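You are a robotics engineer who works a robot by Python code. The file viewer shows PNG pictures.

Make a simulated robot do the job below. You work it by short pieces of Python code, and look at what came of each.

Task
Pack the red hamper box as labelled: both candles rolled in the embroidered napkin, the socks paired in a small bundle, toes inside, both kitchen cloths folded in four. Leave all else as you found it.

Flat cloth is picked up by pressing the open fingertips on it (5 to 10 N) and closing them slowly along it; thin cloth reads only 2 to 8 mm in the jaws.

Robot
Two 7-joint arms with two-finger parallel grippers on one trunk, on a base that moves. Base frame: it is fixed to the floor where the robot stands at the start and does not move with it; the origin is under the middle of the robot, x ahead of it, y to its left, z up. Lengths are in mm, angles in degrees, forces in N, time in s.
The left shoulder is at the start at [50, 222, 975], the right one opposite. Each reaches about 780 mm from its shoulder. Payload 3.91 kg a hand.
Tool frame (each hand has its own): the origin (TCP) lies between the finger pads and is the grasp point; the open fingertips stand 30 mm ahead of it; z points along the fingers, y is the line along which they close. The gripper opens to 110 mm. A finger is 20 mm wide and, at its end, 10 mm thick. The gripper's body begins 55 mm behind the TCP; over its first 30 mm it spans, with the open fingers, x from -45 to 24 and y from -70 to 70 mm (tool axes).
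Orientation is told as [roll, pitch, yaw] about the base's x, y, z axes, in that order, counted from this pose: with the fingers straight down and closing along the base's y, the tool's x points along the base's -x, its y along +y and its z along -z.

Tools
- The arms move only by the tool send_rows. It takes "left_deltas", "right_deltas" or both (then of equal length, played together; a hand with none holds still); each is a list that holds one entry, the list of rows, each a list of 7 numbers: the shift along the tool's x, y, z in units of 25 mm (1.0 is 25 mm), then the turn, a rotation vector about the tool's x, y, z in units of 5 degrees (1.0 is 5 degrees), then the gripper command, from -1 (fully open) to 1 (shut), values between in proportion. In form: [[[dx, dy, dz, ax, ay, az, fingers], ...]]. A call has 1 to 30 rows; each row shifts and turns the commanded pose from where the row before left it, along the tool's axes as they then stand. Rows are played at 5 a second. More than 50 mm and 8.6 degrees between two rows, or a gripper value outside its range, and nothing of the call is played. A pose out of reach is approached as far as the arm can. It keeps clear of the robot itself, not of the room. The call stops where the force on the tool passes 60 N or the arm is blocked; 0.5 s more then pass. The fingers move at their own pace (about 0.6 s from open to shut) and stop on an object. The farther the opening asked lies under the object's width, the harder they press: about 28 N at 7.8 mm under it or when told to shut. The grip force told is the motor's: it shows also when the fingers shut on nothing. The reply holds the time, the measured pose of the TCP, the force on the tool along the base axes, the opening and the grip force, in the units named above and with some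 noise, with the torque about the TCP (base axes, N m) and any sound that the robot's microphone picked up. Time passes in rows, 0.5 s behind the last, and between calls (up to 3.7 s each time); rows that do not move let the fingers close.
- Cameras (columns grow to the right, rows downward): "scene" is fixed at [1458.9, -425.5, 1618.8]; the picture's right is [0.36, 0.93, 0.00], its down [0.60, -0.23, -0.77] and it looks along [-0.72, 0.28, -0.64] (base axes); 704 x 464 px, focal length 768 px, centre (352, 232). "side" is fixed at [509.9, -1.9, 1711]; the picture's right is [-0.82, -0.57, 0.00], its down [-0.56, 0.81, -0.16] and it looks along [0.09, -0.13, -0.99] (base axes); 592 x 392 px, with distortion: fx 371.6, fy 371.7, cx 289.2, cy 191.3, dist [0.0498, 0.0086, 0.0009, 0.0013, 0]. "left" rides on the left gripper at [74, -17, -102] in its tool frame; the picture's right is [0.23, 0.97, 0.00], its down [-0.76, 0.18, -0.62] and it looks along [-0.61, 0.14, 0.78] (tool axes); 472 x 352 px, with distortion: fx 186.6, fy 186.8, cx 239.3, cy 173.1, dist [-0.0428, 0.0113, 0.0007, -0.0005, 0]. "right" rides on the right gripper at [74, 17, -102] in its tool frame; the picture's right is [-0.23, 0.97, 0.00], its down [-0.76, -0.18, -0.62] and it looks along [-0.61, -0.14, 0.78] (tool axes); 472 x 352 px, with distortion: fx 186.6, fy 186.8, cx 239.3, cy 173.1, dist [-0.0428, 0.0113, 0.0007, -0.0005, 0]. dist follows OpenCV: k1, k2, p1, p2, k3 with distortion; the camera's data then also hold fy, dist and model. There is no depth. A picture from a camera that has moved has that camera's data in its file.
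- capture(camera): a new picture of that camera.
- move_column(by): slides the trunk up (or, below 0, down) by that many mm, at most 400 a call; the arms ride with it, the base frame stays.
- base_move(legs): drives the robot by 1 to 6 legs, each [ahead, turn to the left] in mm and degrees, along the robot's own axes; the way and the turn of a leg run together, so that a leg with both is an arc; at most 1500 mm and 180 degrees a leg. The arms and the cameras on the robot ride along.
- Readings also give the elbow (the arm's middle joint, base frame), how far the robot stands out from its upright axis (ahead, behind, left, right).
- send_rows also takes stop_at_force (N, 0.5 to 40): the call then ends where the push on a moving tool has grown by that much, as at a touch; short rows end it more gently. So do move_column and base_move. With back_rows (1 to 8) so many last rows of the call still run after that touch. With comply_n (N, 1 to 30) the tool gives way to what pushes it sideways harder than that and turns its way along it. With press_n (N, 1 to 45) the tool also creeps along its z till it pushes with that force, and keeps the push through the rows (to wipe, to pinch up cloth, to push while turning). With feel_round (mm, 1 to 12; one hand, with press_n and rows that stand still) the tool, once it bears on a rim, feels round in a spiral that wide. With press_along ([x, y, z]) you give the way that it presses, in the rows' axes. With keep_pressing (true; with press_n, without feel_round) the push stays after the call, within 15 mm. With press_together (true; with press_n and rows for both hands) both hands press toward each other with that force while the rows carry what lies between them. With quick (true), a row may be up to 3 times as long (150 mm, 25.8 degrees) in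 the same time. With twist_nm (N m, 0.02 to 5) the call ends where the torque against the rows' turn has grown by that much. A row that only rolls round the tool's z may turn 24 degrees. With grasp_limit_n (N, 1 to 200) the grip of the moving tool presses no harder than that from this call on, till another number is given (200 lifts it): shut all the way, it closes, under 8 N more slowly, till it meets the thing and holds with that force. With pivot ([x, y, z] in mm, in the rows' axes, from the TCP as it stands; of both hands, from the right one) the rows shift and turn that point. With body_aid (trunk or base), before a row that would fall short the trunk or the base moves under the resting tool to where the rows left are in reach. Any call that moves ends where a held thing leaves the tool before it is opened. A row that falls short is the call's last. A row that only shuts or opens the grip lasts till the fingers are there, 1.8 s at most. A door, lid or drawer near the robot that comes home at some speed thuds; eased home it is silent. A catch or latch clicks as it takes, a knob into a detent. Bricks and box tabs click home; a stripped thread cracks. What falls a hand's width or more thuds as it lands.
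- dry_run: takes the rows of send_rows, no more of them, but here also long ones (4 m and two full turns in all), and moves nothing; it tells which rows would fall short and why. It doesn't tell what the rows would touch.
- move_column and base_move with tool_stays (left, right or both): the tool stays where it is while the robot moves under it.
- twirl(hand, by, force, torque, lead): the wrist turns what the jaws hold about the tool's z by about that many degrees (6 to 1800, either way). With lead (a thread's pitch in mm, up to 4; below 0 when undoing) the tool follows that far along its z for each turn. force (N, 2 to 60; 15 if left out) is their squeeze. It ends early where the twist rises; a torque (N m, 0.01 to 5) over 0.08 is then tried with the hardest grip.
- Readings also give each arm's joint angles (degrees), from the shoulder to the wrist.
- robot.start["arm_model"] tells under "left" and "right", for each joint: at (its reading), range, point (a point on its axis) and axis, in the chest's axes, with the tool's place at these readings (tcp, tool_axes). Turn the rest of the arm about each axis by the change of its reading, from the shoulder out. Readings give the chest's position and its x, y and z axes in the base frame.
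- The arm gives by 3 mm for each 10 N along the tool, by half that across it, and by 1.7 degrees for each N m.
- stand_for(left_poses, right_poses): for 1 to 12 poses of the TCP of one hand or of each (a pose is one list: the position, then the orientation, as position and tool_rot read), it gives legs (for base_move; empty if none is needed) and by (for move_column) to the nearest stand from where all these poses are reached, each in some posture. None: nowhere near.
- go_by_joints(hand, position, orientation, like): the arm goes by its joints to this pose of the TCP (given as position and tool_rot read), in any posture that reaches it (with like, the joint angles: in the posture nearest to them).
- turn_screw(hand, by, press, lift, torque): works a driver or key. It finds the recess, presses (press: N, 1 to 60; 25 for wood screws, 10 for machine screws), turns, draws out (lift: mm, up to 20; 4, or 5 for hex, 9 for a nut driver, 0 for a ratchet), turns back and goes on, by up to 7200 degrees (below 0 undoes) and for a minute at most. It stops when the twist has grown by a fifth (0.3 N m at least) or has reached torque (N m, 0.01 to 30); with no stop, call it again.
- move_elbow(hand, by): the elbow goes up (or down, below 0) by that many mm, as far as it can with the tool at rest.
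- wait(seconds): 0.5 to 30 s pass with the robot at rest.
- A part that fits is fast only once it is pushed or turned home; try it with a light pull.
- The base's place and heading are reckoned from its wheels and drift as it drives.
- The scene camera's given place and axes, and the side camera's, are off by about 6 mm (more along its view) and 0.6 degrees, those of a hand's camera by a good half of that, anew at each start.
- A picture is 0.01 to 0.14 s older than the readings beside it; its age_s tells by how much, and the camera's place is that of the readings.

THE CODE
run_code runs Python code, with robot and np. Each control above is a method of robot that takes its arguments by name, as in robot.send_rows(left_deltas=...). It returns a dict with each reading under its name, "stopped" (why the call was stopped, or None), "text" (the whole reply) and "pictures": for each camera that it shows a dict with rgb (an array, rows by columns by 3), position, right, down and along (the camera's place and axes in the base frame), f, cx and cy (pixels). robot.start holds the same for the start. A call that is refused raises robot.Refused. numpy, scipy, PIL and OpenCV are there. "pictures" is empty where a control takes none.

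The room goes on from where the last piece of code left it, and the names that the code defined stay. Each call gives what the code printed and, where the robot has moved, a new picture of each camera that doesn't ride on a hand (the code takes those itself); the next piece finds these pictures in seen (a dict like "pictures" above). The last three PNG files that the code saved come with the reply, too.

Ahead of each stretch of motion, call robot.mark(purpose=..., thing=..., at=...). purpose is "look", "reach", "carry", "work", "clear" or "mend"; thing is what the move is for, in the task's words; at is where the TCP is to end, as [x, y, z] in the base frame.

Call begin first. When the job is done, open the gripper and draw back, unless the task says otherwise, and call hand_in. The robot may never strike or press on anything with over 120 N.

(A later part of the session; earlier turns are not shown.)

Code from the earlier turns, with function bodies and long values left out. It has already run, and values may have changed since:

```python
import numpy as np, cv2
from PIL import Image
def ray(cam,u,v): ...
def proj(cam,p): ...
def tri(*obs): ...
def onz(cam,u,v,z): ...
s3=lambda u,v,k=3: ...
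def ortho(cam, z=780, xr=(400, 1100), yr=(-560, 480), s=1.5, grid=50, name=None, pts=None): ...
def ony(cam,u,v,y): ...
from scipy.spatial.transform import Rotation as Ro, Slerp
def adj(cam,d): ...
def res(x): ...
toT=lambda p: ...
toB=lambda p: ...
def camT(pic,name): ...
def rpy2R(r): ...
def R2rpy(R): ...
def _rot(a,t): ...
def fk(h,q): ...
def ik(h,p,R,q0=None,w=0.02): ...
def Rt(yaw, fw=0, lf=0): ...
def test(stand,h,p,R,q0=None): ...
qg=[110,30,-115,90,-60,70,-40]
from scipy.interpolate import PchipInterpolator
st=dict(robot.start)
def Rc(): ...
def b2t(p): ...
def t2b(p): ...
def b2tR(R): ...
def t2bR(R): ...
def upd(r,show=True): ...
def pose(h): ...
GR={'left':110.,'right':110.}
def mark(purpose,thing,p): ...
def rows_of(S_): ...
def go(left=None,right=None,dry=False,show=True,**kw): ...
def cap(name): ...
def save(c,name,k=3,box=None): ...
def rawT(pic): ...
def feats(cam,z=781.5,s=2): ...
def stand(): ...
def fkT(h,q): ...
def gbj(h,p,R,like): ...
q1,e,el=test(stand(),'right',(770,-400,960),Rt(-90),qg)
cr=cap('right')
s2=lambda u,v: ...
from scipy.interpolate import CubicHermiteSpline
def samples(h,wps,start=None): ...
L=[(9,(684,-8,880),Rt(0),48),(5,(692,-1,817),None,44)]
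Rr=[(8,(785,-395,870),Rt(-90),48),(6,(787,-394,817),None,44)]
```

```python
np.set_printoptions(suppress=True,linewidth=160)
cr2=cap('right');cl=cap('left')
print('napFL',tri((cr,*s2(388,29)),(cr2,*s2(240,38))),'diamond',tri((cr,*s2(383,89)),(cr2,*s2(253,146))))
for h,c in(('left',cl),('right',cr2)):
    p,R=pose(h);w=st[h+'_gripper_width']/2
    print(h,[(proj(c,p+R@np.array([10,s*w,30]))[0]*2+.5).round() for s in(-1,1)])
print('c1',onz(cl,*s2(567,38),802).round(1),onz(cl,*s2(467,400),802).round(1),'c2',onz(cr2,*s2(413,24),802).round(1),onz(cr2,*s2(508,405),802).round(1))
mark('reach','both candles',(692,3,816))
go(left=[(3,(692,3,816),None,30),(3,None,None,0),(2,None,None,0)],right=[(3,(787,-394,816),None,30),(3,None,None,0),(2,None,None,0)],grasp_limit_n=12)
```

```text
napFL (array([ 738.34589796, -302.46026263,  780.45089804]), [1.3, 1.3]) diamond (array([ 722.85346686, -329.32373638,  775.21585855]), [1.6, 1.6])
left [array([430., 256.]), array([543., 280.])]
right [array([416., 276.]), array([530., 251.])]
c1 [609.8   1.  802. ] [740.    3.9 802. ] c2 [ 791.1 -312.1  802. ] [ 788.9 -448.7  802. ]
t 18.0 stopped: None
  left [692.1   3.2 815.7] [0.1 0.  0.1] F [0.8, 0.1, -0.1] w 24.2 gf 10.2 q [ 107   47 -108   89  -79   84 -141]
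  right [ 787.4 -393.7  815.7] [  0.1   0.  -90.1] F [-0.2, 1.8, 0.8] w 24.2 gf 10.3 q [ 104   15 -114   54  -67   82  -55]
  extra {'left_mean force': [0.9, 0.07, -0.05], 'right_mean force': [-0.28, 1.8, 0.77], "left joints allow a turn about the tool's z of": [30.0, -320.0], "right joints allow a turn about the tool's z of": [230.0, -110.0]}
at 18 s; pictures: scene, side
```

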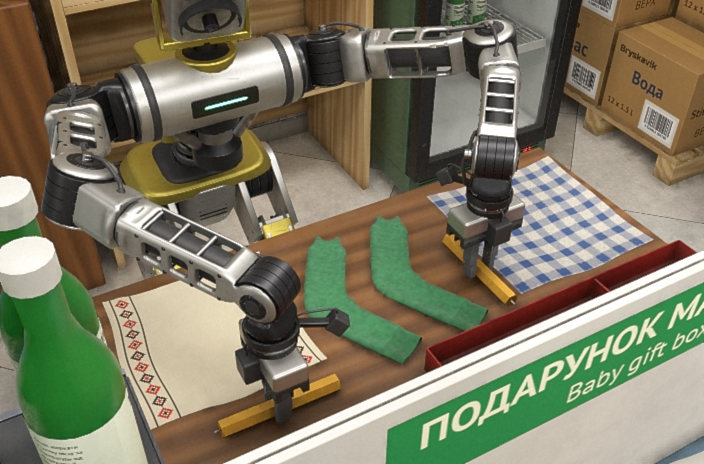

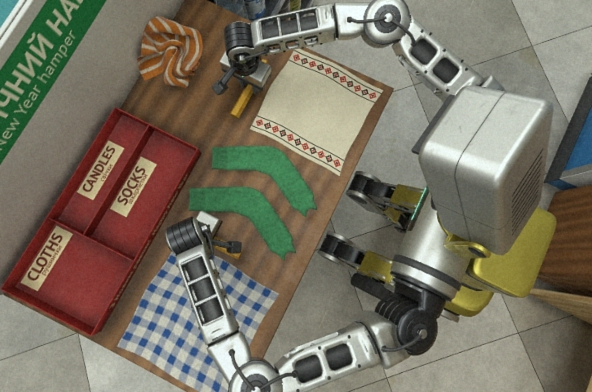

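```python
L=[(3,(690,0,860),Rt(0),0),(12,(600,-130,880),Rt(90),0),(2,None,None,0)]
Rr=[(3,(780,-395,855),Rt(-90),0),(7,(618,-425,850),None,0),(5,(606,-427,817.5),None,0),(2,None,None,0)]
go(left=L,right=Rr,dry=True)
mark('carry','candle onto the embroidered napkin',(606,-427,817.5))
go(left=L,right=Rr)
cr=cap('right');save(cr,'right.png',2)
```

```text
every row is in reach
t 21.6 stopped: None
  left [ 599.6 -130.1  880.3] [ 0.1  0.2 90.2] F [0.2, 0.9, -0.6] w 24.2 gf 10.1 q [ 122   36 -111  109  -65   82  -24]
  right [ 605.9 -427.9  818. ] [ -0.3   0.1 -90. ] F [1.7, 0.0, -0.4] w 24.2 gf 10.7 q [ 120   42 -120  113  -72   74  -27]
  extra {'left_mean force': [0.36, 0.27, -0.8], 'right_mean force': [1.72, 0.11, -0.43], "left joints allow a turn about the tool's z of": [150.0, -210.0], "right joints allow a turn about the tool's z of": [210.0, -140.0]}
at 22 s; pictures: scene, side, right.png
```

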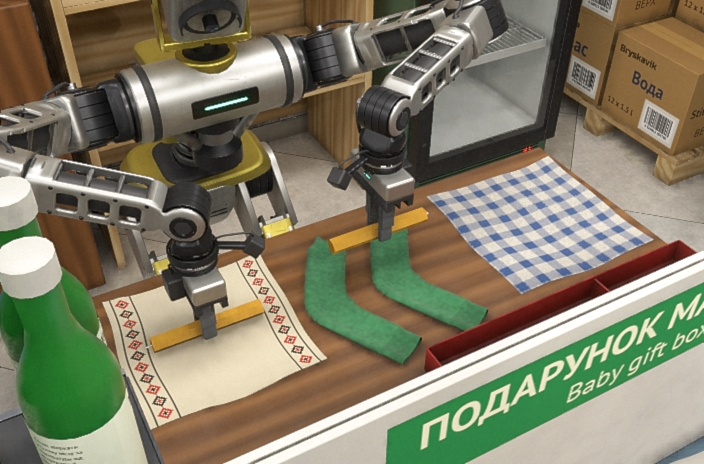

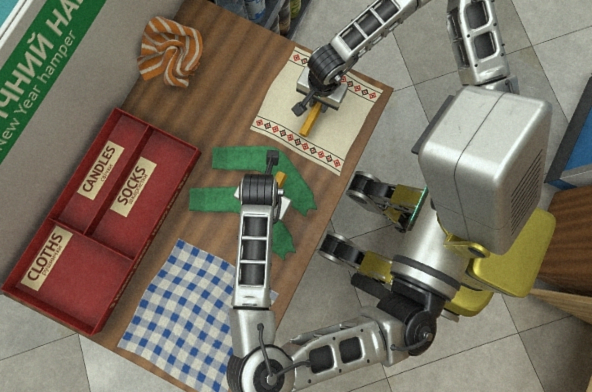

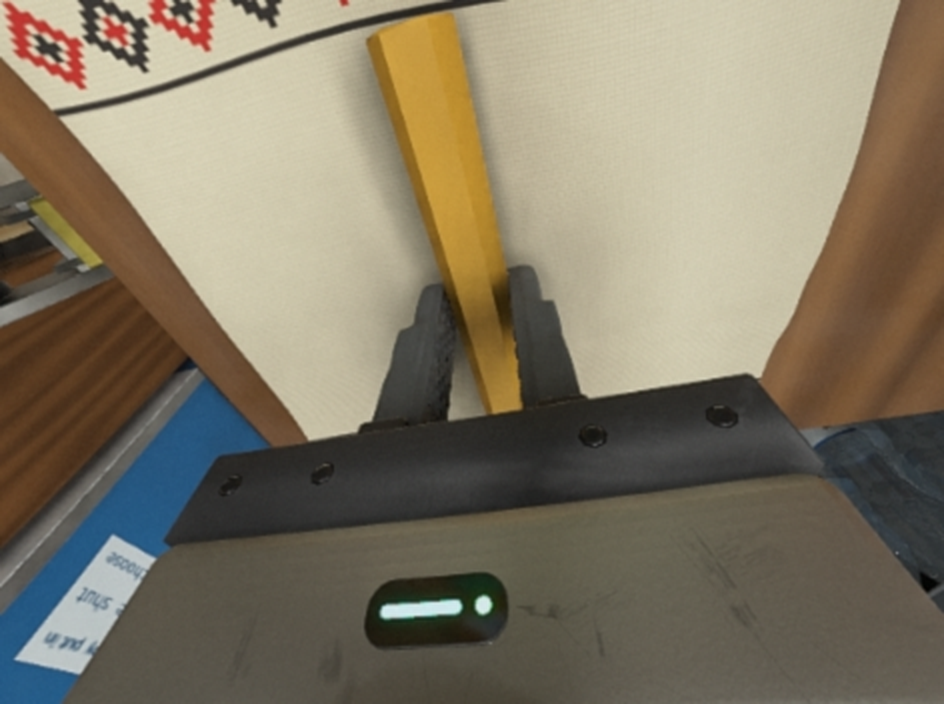

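```python
Rr=[(1,(606,-428,817),None,36),(2,None,None,36),(3,(606,-430,858),None,36),(7,(520,-665,880),Rt(-90),36)]
L=[(6,(598,-135,880),None,0),(9,(563,-415,858),Rt(90),0),(5,(564,-426,817),None,0),(2,None,None,0)]
go(left=L,right=Rr,dry=True)
mark('carry','second candle onto the embroidered napkin',(564,-426,817))
go(left=L,right=Rr)
cl=cap('left');save(cl,'left.png',2)
```

```text
Traceback (most recent call last):
  File "code16", line 4, in <module>
    go(left=L,right=Rr,dry=True)
    ~~^^^^^^^^^^^^^^^^^^^^^^^^^^
  File "code8", line 44, in go
    rows={h:rows_of(s) for h,s in Sm.items()};n=max(len(r) for r in rows.values())
            ~~~~~~~^^^
  File "code8", line 39, in rows_of
    assert np.linalg.norm(d)<49.9 and np.linalg.norm(a)<8.59,(i,np.linalg.norm(d),np.linalg.norm(a))
           ^^^^^^^^^^^^^^^^^^^^^^^^^^^^^^^^^^^^^^^^^^^^^^^^^
AssertionError: (10, np.float64(50.8993223261613), np.float64(0.04517538998480504))
at 22 s; pictures: none, as the robot has not moved
```

```python
Rr=[(1,(606,-428,817),None,36),(2,None,None,36),(3,(606,-430,858),None,36),(9,(520,-665,880),Rt(-90),36)]
L=[(6,(598,-135,880),None,0),(10,(563,-415,858),Rt(90),0),(5,(564,-426,817),None,0),(2,None,None,0)]
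go(left=L,right=Rr,dry=True)
mark('carry','second candle onto the embroidered napkin',(564,-426,817))
go(left=L,right=Rr)
cl=cap('left');save(cl,'left.png',2)
```

```text
every row is in reach
t 26.2 stopped: None
  left [ 563.  -425.6  816.7] [-0.1 -0.1 89.8] F [1.0, 1.1, 1.5] w 24.2 gf 9.7 q [ 112  -18 -107   72  -62   75   -7]
  right [ 520.2 -665.2  879.4] [  0.2   0.  -90. ] F [0.0, 0.1, -0.4] w 36.3 gf 0.2 q [ 136   91 -116  119  -81  108  -60]
  extra {'left_mean force': [0.97, 0.91, 1.49], 'right_mean force': [-0.04, 0.15, -0.38], "left joints allow a turn about the tool's z of": [170.0, -80.0], "right joints allow a turn about the tool's z of": [230.0, -110.0]}
at 26 s; pictures: scene, side, left.png
```

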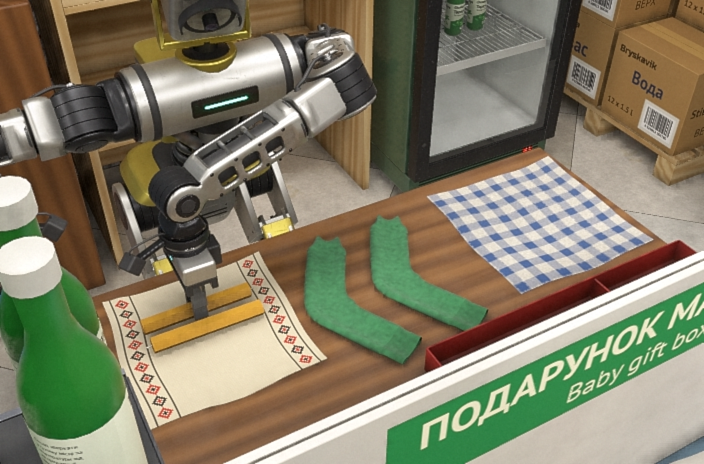

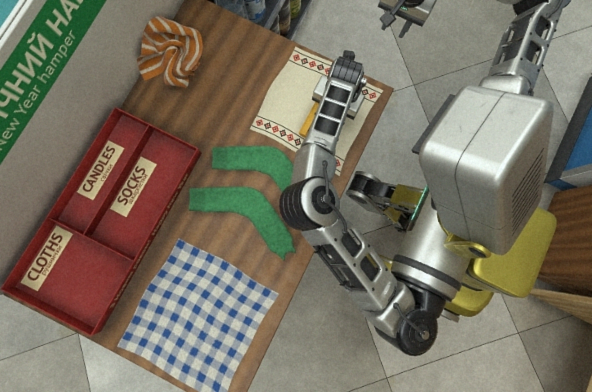

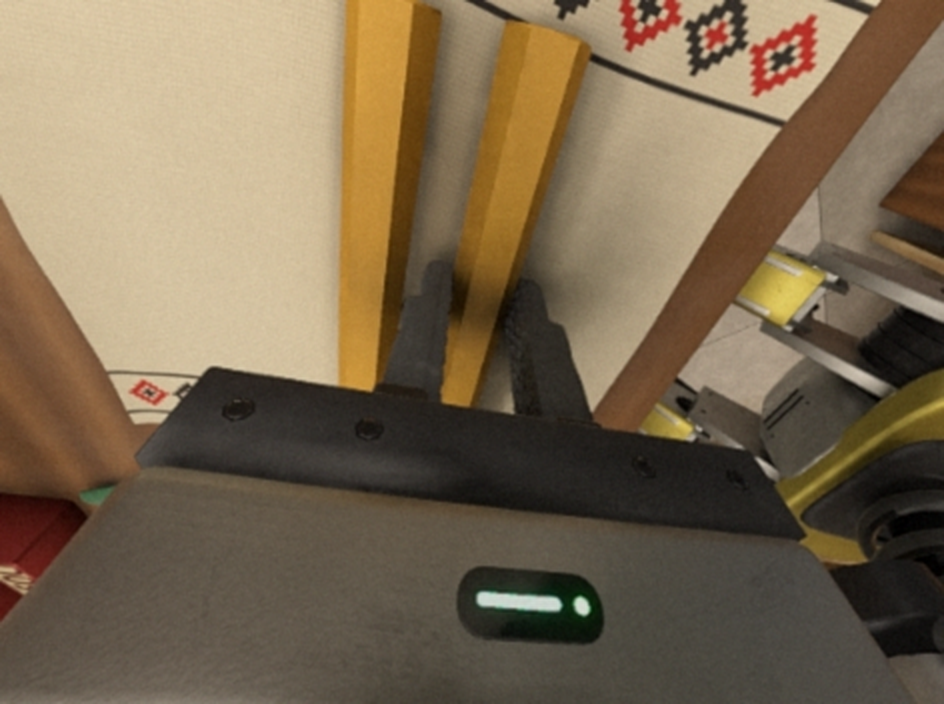

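```python
mark('work','both candles side by side',(585,-426,818))
L=[(2,(563,-426,816.7),None,31),(1,None,None,31),(3,(563,-426,842),Rt(90),31),(3,(585,-426,842),None,82),(3,(585,-426,818),None,82),(6,None,None,50),(2,None,None,50)]
go(left=L)
cl=cap('left');save(cl,'left.png',2)
```

```text
t 31.5 stopped: None
  left [ 584.6 -426.1  817.8] [-0.1 -0.1 89.8] F [0.9, 0.7, 0.3] w 50.6 gf 0.1 q [ 110  -19 -107   67  -63   77  -11]
  right [ 520.2 -665.3  879.5] [  0.2   0.  -90. ] F [-0.1, 0.1, -0.4] w 36.3 gf 0.2 q [ 136   91 -116  119  -81  108  -60]
  extra {'left_mean force': [0.88, 0.53, 0.32], 'right_mean force': [-0.07, 0.15, -0.36], "left joints allow a turn about the tool's z of": [160.0, -90.0]}
at 32 s; pictures: scene, side, left.png
```

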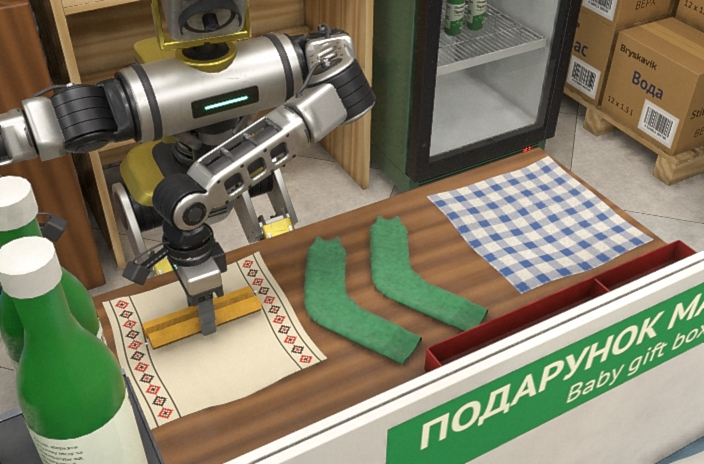

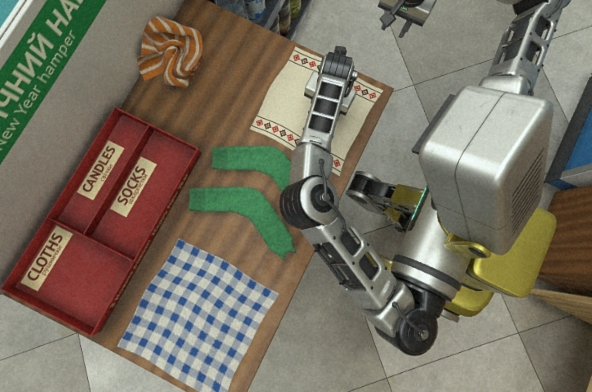

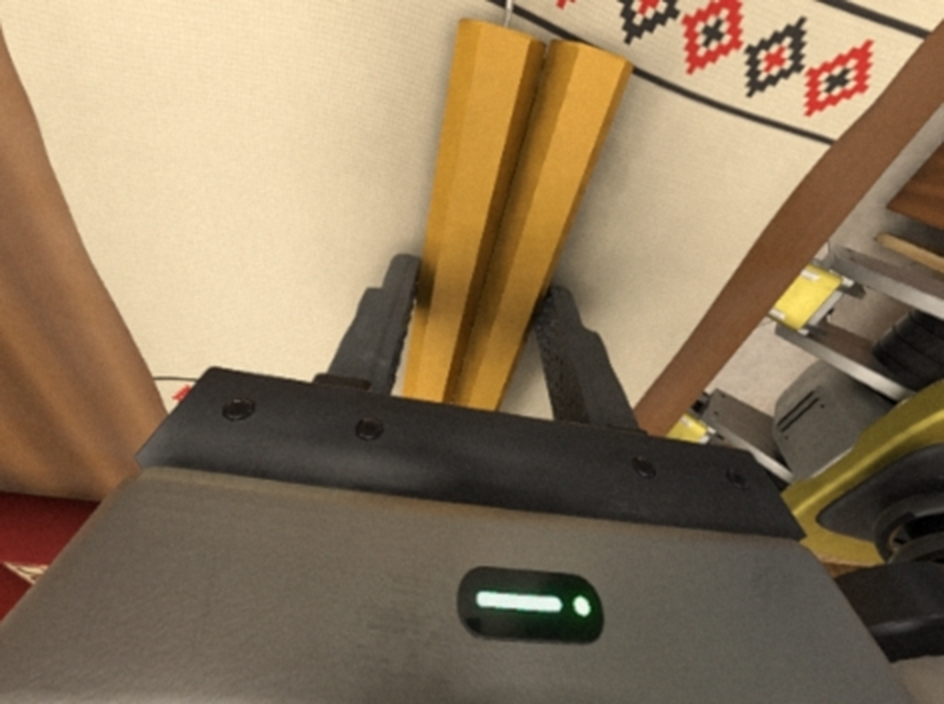

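```python
L=[(1,None,None,60),(3,(585,-424,848),Rt(90),60),(7,(497,-310,838),None,28),(4,(494,-307,815),None,28)]
Rr=[(5,(518,-660,878),None,36),(6,(494,-542,838),Rt(-90),28),(4,(492,-537,815),None,28)]
go(left=L,right=Rr,dry=True)
mark('reach','near edge of the embroidered napkin',(494,-307,815))
go(left=L,right=Rr)
cl=cap('left');save(cl,'left.png',2);cr=cap('right');save(cr,'right.png',2)
```

```text
every row is in reach
t 35.1 stopped: None
  left [ 493.9 -307.8  814.8] [-0.2  0.  90.2] F [0.5, -0.7, -0.7] w 29.5 gf 0.1 q [ 120    3 -108  112  -66   66    8]
  right [ 491.7 -536.8  814.3] [ -0.3  -0.1 -90.1] F [0.5, 0.4, 0.9] w 27.3 gf 0.0 q [ 131   78 -126  139  -81   87  -31]
  extra {"left joints allow a turn about the tool's z of": [180.0, -210.0], "right joints allow a turn about the tool's z of": [200.0, -140.0]}
at 35 s; pictures: scene, side, left.png, right.png
```

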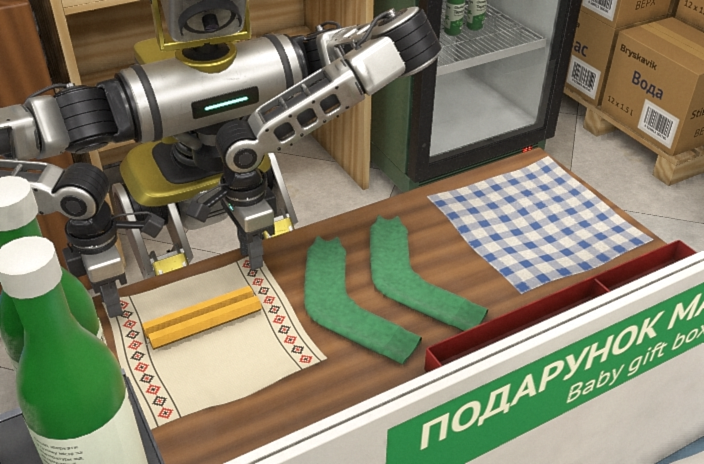

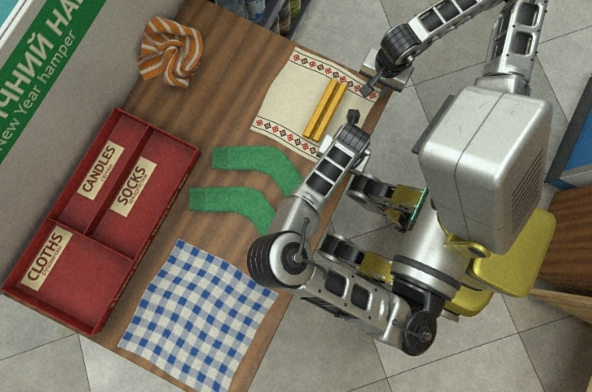

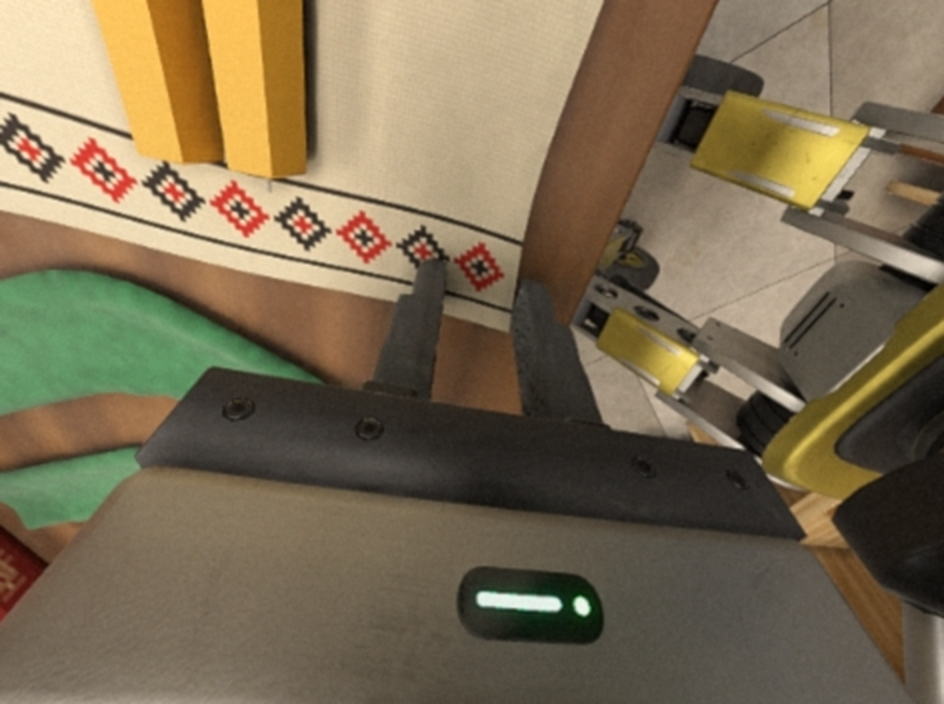

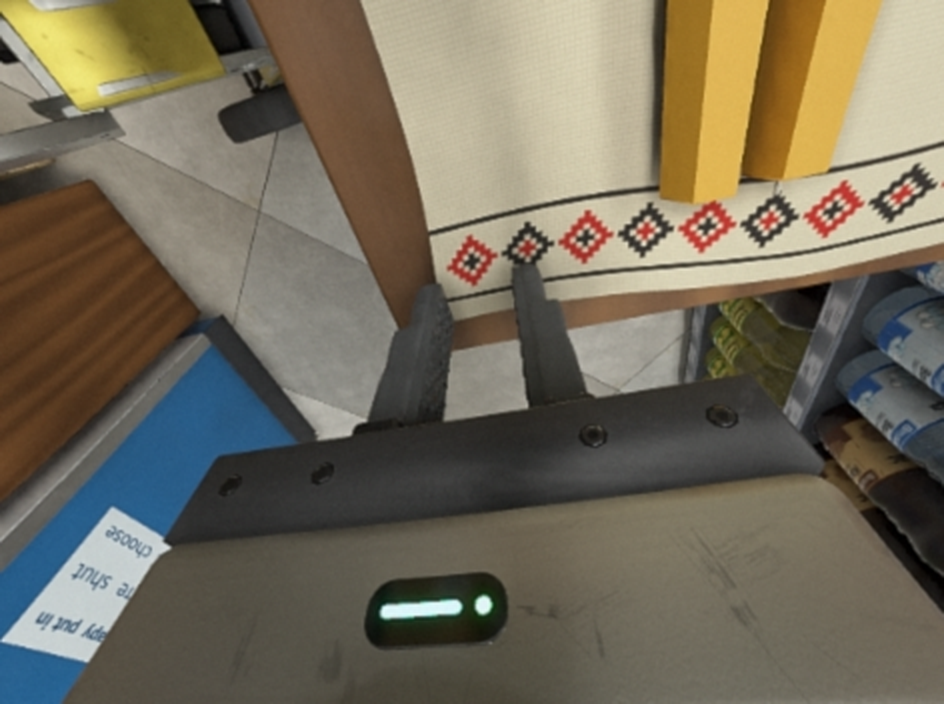

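```python
def pinch(hs,shift,pre=None,n_press=5,n_close=6,force=7,**kw):
    W={}
    for h in hs:
        p,R=pose(h);p=p+(0 if pre is None else np.array(pre[h],float))
        W[h]=[(n_press,p,None,None),(n_close,p+np.array(shift[h],float),None,0),(2,None,None,0)]
    return go(**W,press_n=force,grasp_limit_n=200,**kw)
mark('work','pinch up the embroidered napkin',(505,-307,811))
pinch(['left','right'],{'left':(10,0,0),'right':(10,0,0)},pre={'left':(2,0,0),'right':(2,0,0)})
cl=cap('left');save(cl,'left.png',4,(140,60,340,220));cr=cap('right');save(cr,'right.png',4,(140,60,340,220))
```

```text
t 38.1 stopped: None
  left [ 505.  -307.3  811.6] [ 0.2  0.3 90.3] F [-0.6, -0.3, 8.3] w 2.2 gf 27.5 q [ 118    3 -109  110  -67   66    6]
  right [ 502.7 -536.1  811.6] [  0.    0.  -90.1] F [-0.9, -0.4, 5.5] w 2.2 gf 27.6 q [ 129   76 -125  136  -82   86  -32]
  extra {'left_mean force': [-0.42, -0.61, 7.11], 'right_mean force': [-1.41, -0.64, 7.77], "left joints allow a turn about the tool's z of": [180.0, -210.0], "right joints allow a turn about the tool's z of": [200.0, -140.0]}
at 38 s; pictures: scene, side, left.png, right.png
```

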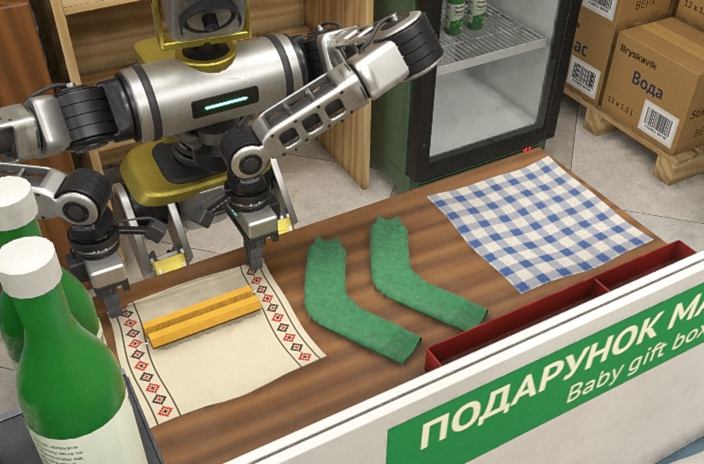

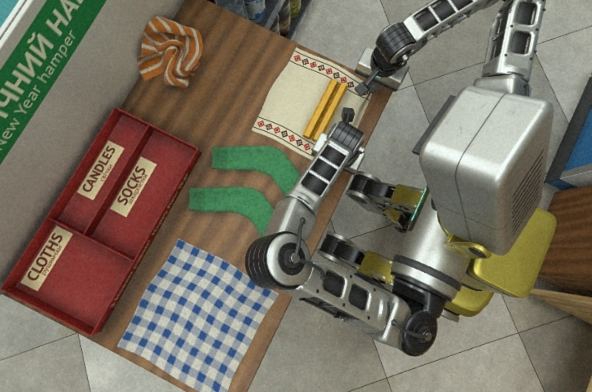

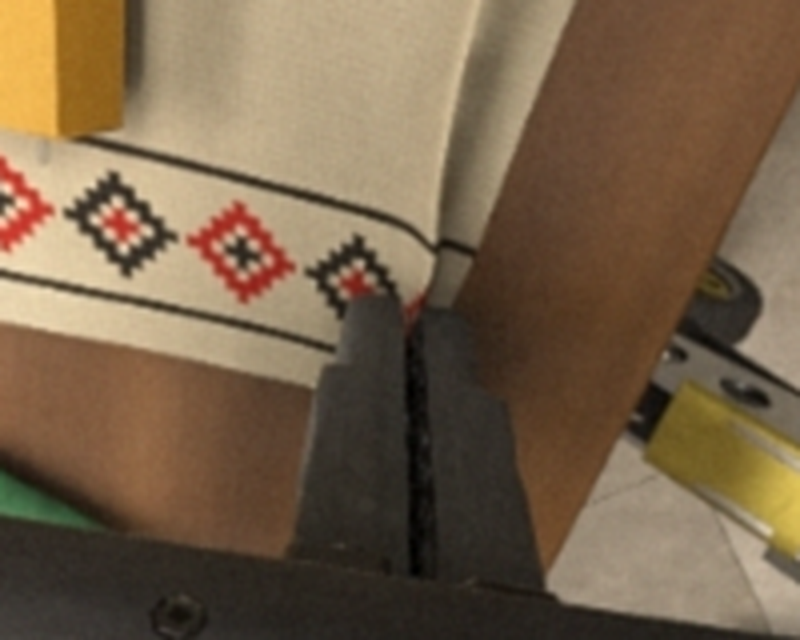

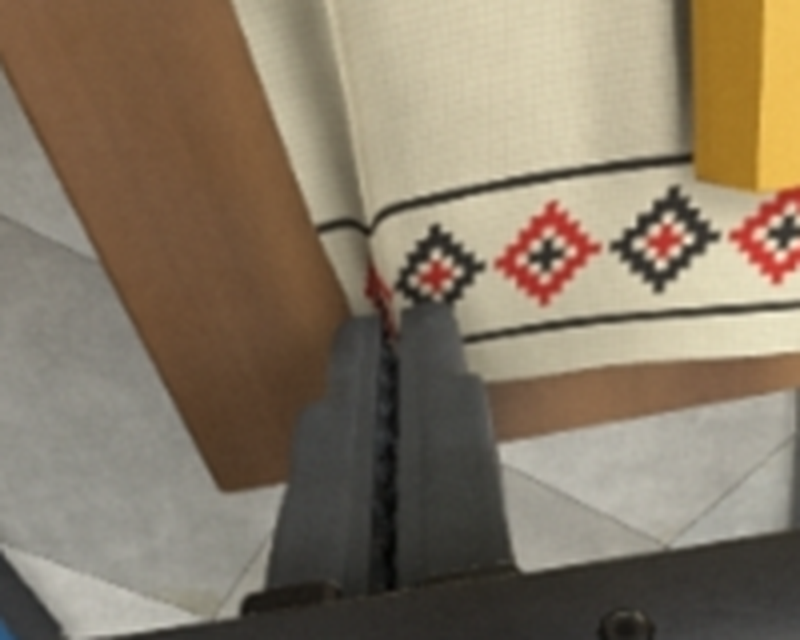

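```python
def tw(n,tip,R,g=None): return (n,np.array(tip,float)-30*R[:,2],R,g)
def tip(h): p,R=pose(h);return p+30*R[:,2]
def arc(h,v,yaw,pts): return [tw(n,(u,v,z),Rt(yaw,fw),g) for n,u,z,fw,g in pts]
pts=[(3,512,805,0,0),(3,537,830,-8,0),(3,570,836,-16,0),(3,597,820,-23,0),(3,607,806,-27,0),(1,607,806,-27,0)]
L=arc('left',-306,90,pts);Rr=arc('right',-537.5,-90,pts)
go(left=L,right=Rr,dry=True)
mark('work','roll the embroidered napkin over the candles',L[-1][1])
go(left=L,right=Rr)
def look(box=None,k=2):
    global cl,cr,cs,cd
    cl=cap('left');cr=cap('right');cs=cap('scene');cd=cap('side')
    Image.fromarray(np.hstack([cl['rgb'],cr['rgb']])).resize((944*2,352*2),Image.LANCZOS).save('hands.png')
    if box:save(cs,'scene.png',k,box)
look((80,220,380,464),4)
```

```text
every row is in reach
t 41.6 stopped: None
  left [ 622.  -306.7  829.9] [27.  -0.3 90. ] F [1.3, -1.9, 0.7] w 2.2 gf 28.3 q [ 102   -3 -105   58  -49   97  -31]
  right [ 621.5 -537.3  830.3] [-27.1   0.1 -89.6] F [0.7, 2.7, 1.5] w 2.2 gf 27.4 q [ 112   46 -119   86  -58  101  -56]
  extra {"left joints allow a turn about the tool's z of": [150.0, -220.0], "right joints allow a turn about the tool's z of": [230.0, -120.0]}
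at 42 s; pictures: scene, side, hands.png, scene.png
```

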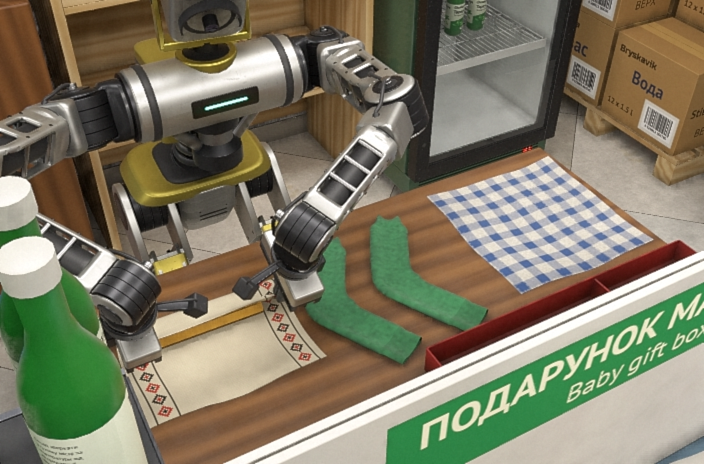

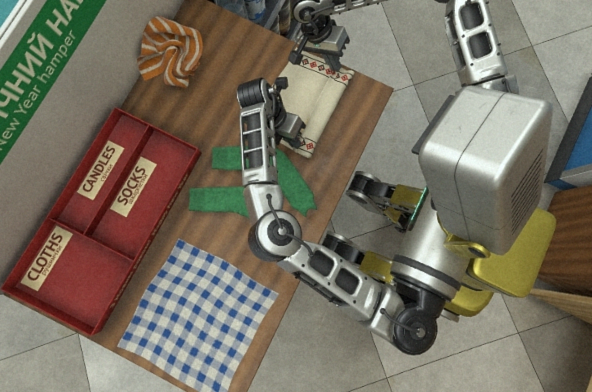

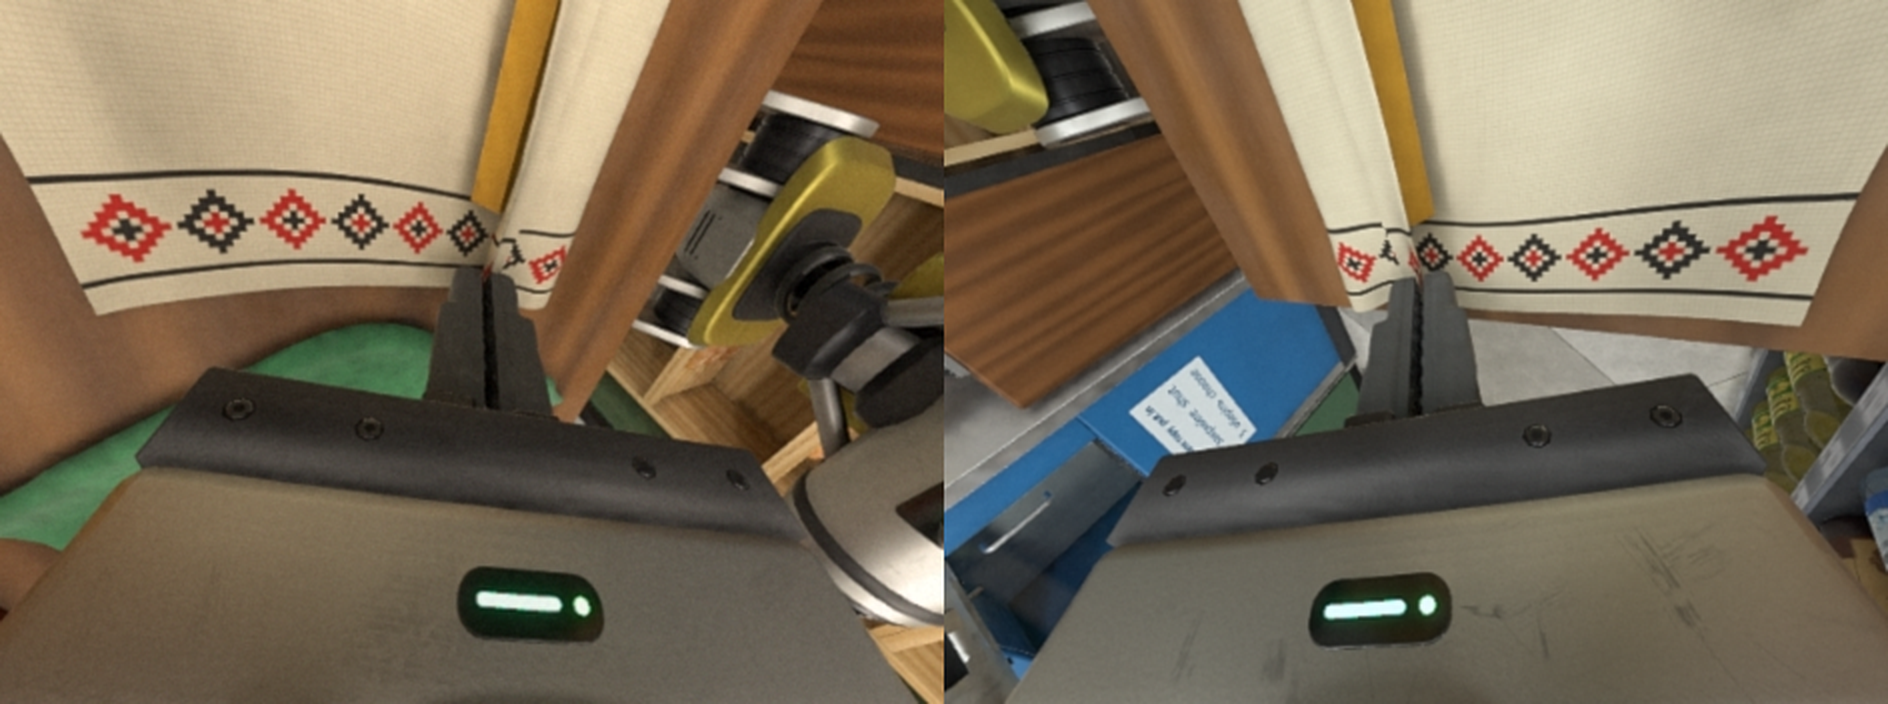

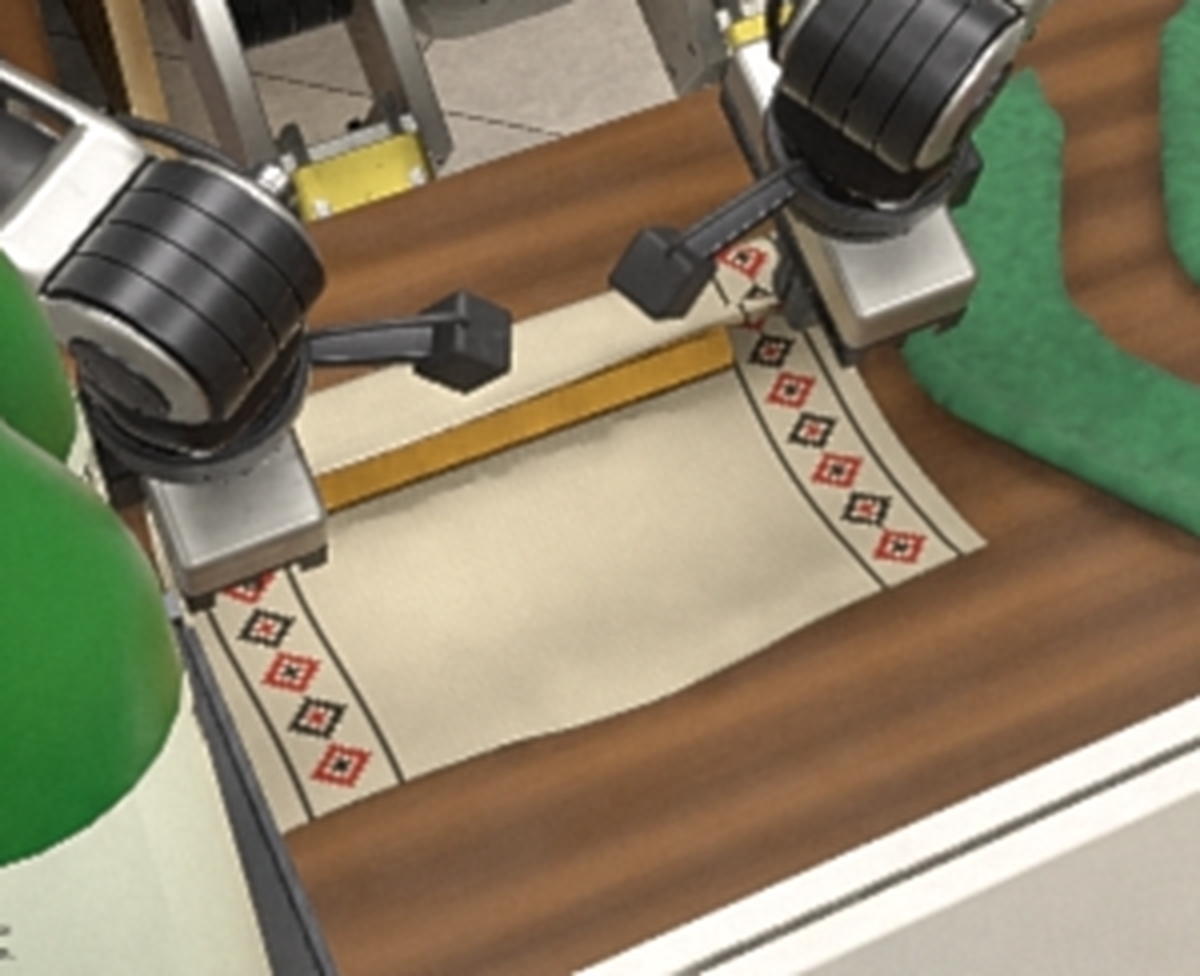

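```python
pts=[(2,618,804,-27,24),(3,645,803,-24,28)]
L=arc('left',-306,90,pts)+[tw(4,(705,-311,806),Rt(90,-8),28),tw(3,(720,-313,786),Rt(90),28)]
Rr=arc('right',-537.5,-90,pts)+[tw(4,(705,-542,806),Rt(-90,-8),28),tw(3,(719,-543,786),Rt(-90),28)]
go(left=L,right=Rr,dry=True)
mark('reach','far edge of the embroidered napkin',L[-1][1])
go(left=L,right=Rr)
look((80,220,380,464),4)
```

```text
every row is in reach
t 44.5 stopped: None
  left [ 719.7 -312.9  816.1] [ 0.1  0.  89.6] F [0.8, -0.4, -0.5] w 29.3 gf 0.1 q [ 105   -7 -112   52  -64   81  -37]
  right [ 719.7 -544.   816. ] [ -0.   -0.1 -90.3] F [-0.8, 0.4, -0.7] w 28.2 gf 0.1 q [ 111   45 -118   82  -73   80  -57]
  extra {"left joints allow a turn about the tool's z of": [130.0, -220.0], "right joints allow a turn about the tool's z of": [230.0, -110.0]}
at 44 s; pictures: scene, side, hands.png, scene.png
```

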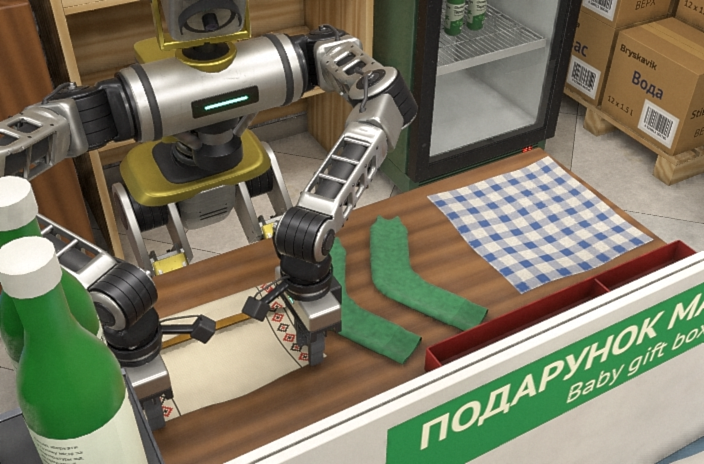

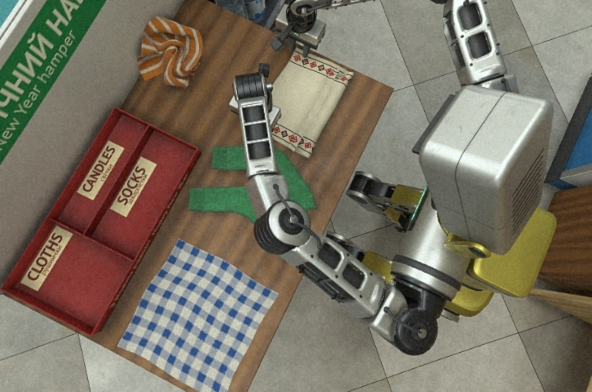

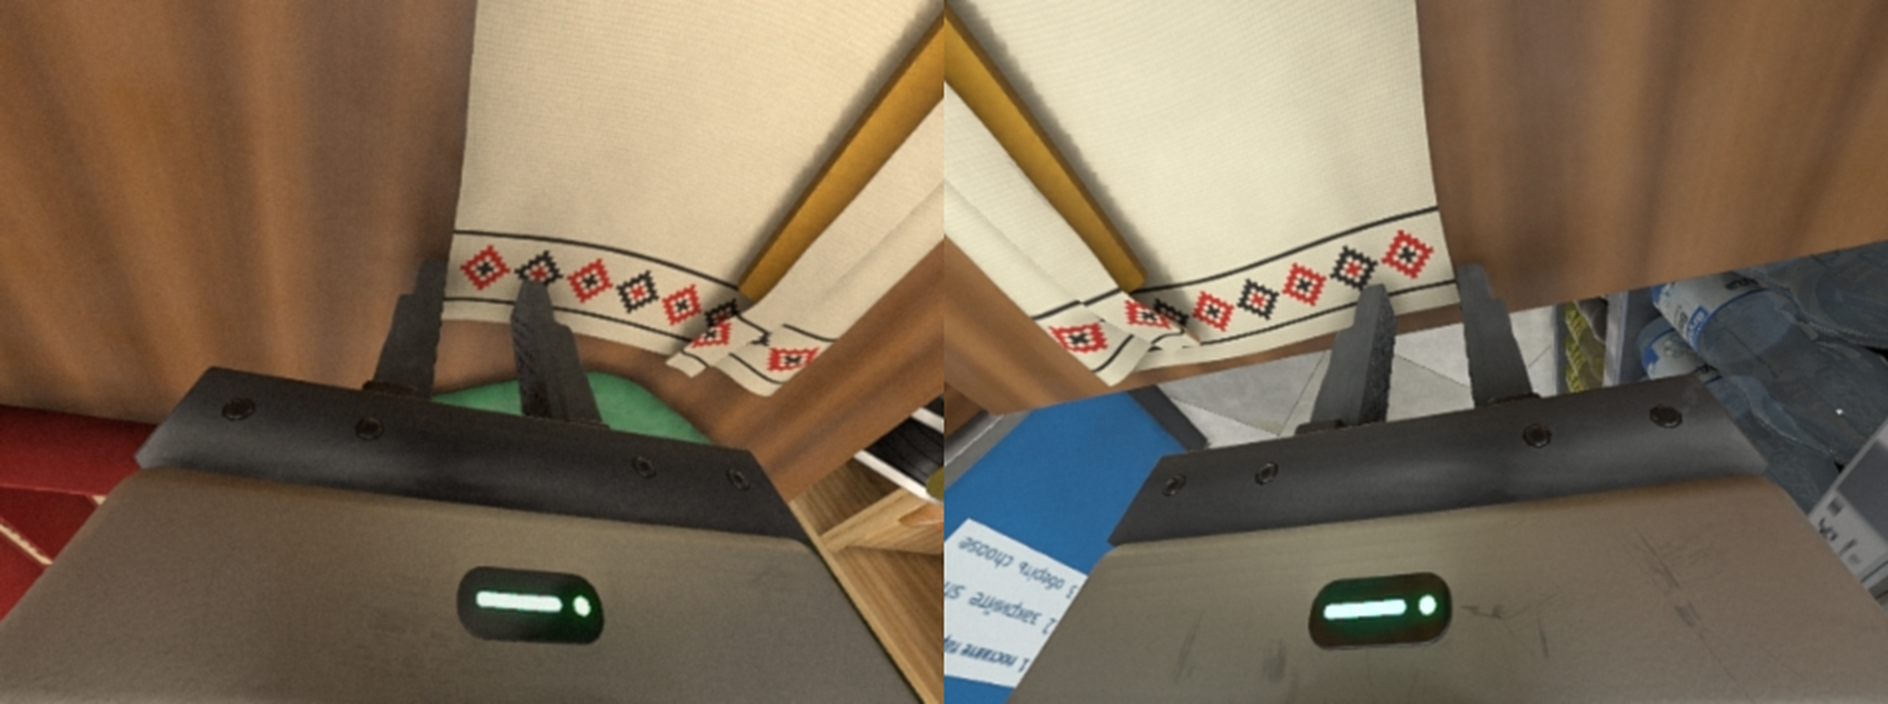

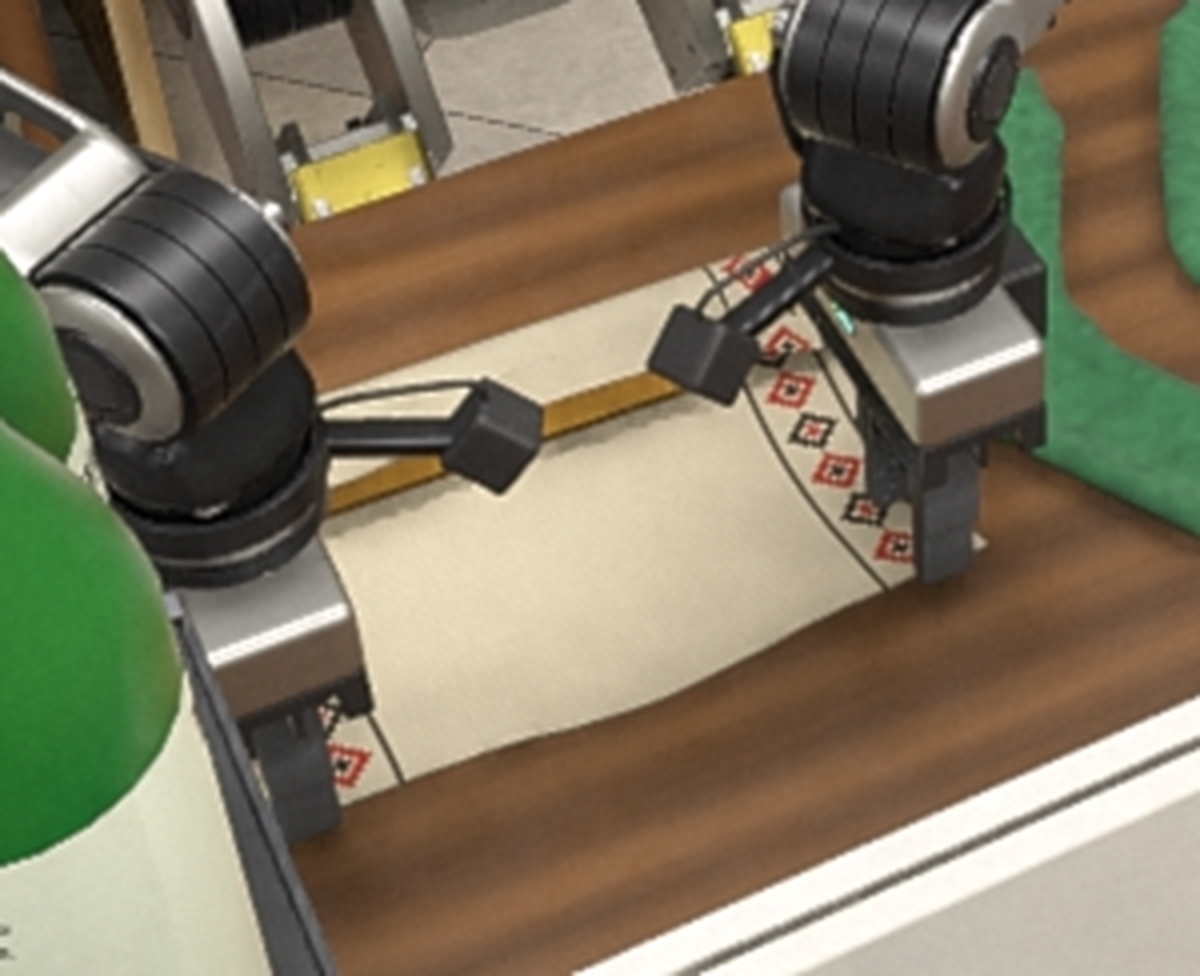

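```python
def hp(h,u,v,z=781.5):  # pixel of hands.png -> table point
    return onz(cl,*s2(u,v),z) if h=='left' else onz(cr,*s2(u-944,v),z)
print(hp('left',453,231).round(1),hp('left',447,298).round(1),hp('left',475,0).round(1),hp('right',1438,208).round(1),hp('right',1452,281).round(1),hp('right',1416,0).round(1))
for h,c,x0 in(('left',cl,0),('right',cr,944)):
    p,R=pose(h);w=st[h+'_gripper_width']/2
    print(h,[(proj(c,p+R@np.array([10,s*w,30]))[0]*2+.5+[x0,0]).round() for s in(-1,1)])
save(cl,'left.png',5,(180,90,320,200));save(cr,'right.png',5,(160,90,300,200))
```

```text
[ 734.7 -334.2  781.5] [ 732.  -305.   781.5] [ 740.5 -399.8  781.5] [ 732.5 -516.8  781.5] [ 731.9 -547.3  781.5] [ 738.6 -459.8  781.5]
left [array([448., 264.]), array([522., 279.])]
right [array([1380.,  271.]), array([1451.,  256.])]
at 44 s; pictures: left.png, right.png
```

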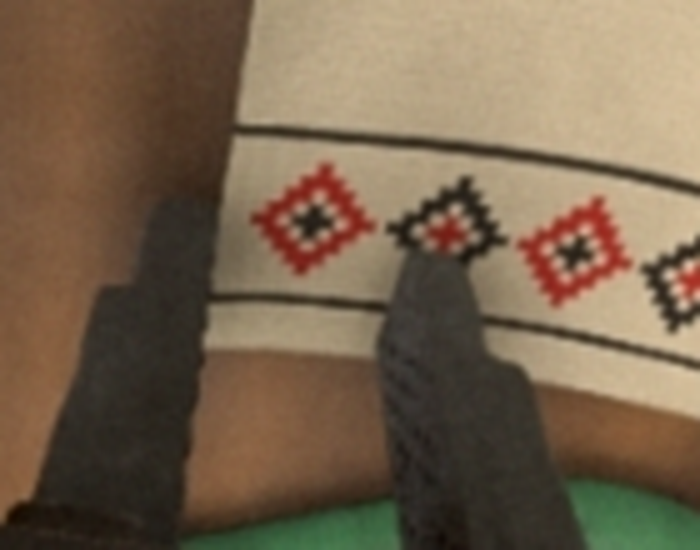

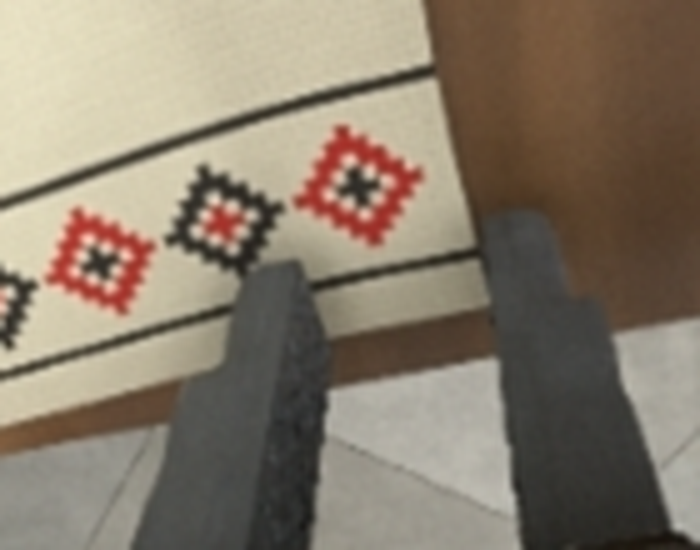

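```python
HC={'left':np.array([0.,0.4,0]),'right':np.array([3.5,-1.8,0])}
def cap(name):
    r=robot.capture(camera=name);pic=r['pictures'][name]
    if name in('scene','side'): return camT(pic,name)
    c=dict(pic);c['position']=b2t(pic['position'])+pose(name)[1]@HC[name]
    for k in('right','down','along'):c[k]=b2tR(np.array(pic[k]))
    return c
mark('work','pinch up the embroidered napkin',(714,-313,811))
L=[(2,(722,-313,814),Rt(90),20),(3,None,None,20),(5,(714,-313,814),None,0),(2,None,None,0)]
Rr=[(2,(719,-542,814),Rt(-90),20),(3,None,None,20),(5,(711,-542,814),None,0),(2,None,None,0)]
go(left=L,right=Rr,press_n=7)
look()
save(cl,'left.png',5,(180,90,320,200));save(cr,'right.png',5,(160,90,300,200))
```

```text
t 52.0 stopped: None
  left [ 714.1 -313.3  811.5] [-0.5 -0.2 90.4] F [1.8, 0.2, 6.9] w 0.0 gf 22.3 q [ 105   -6 -112   55  -64   80  -34]
  right [ 712.  -541.1  811.7] [  0.6  -0.1 -89.8] F [3.8, -0.4, 6.9] w 1.1 gf 0.8 q [ 111   46 -118   85  -74   79  -56]
  extra {'left_mean force': [1.76, 0.3, 6.87], 'right_mean force': [3.75, -0.49, 6.94], "left joints allow a turn about the tool's z of": [140.0, -220.0], "right joints allow a turn about the tool's z of": [230.0, -110.0]}
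at 52 s; pictures: scene, side, hands.png, left.png, right.png
```

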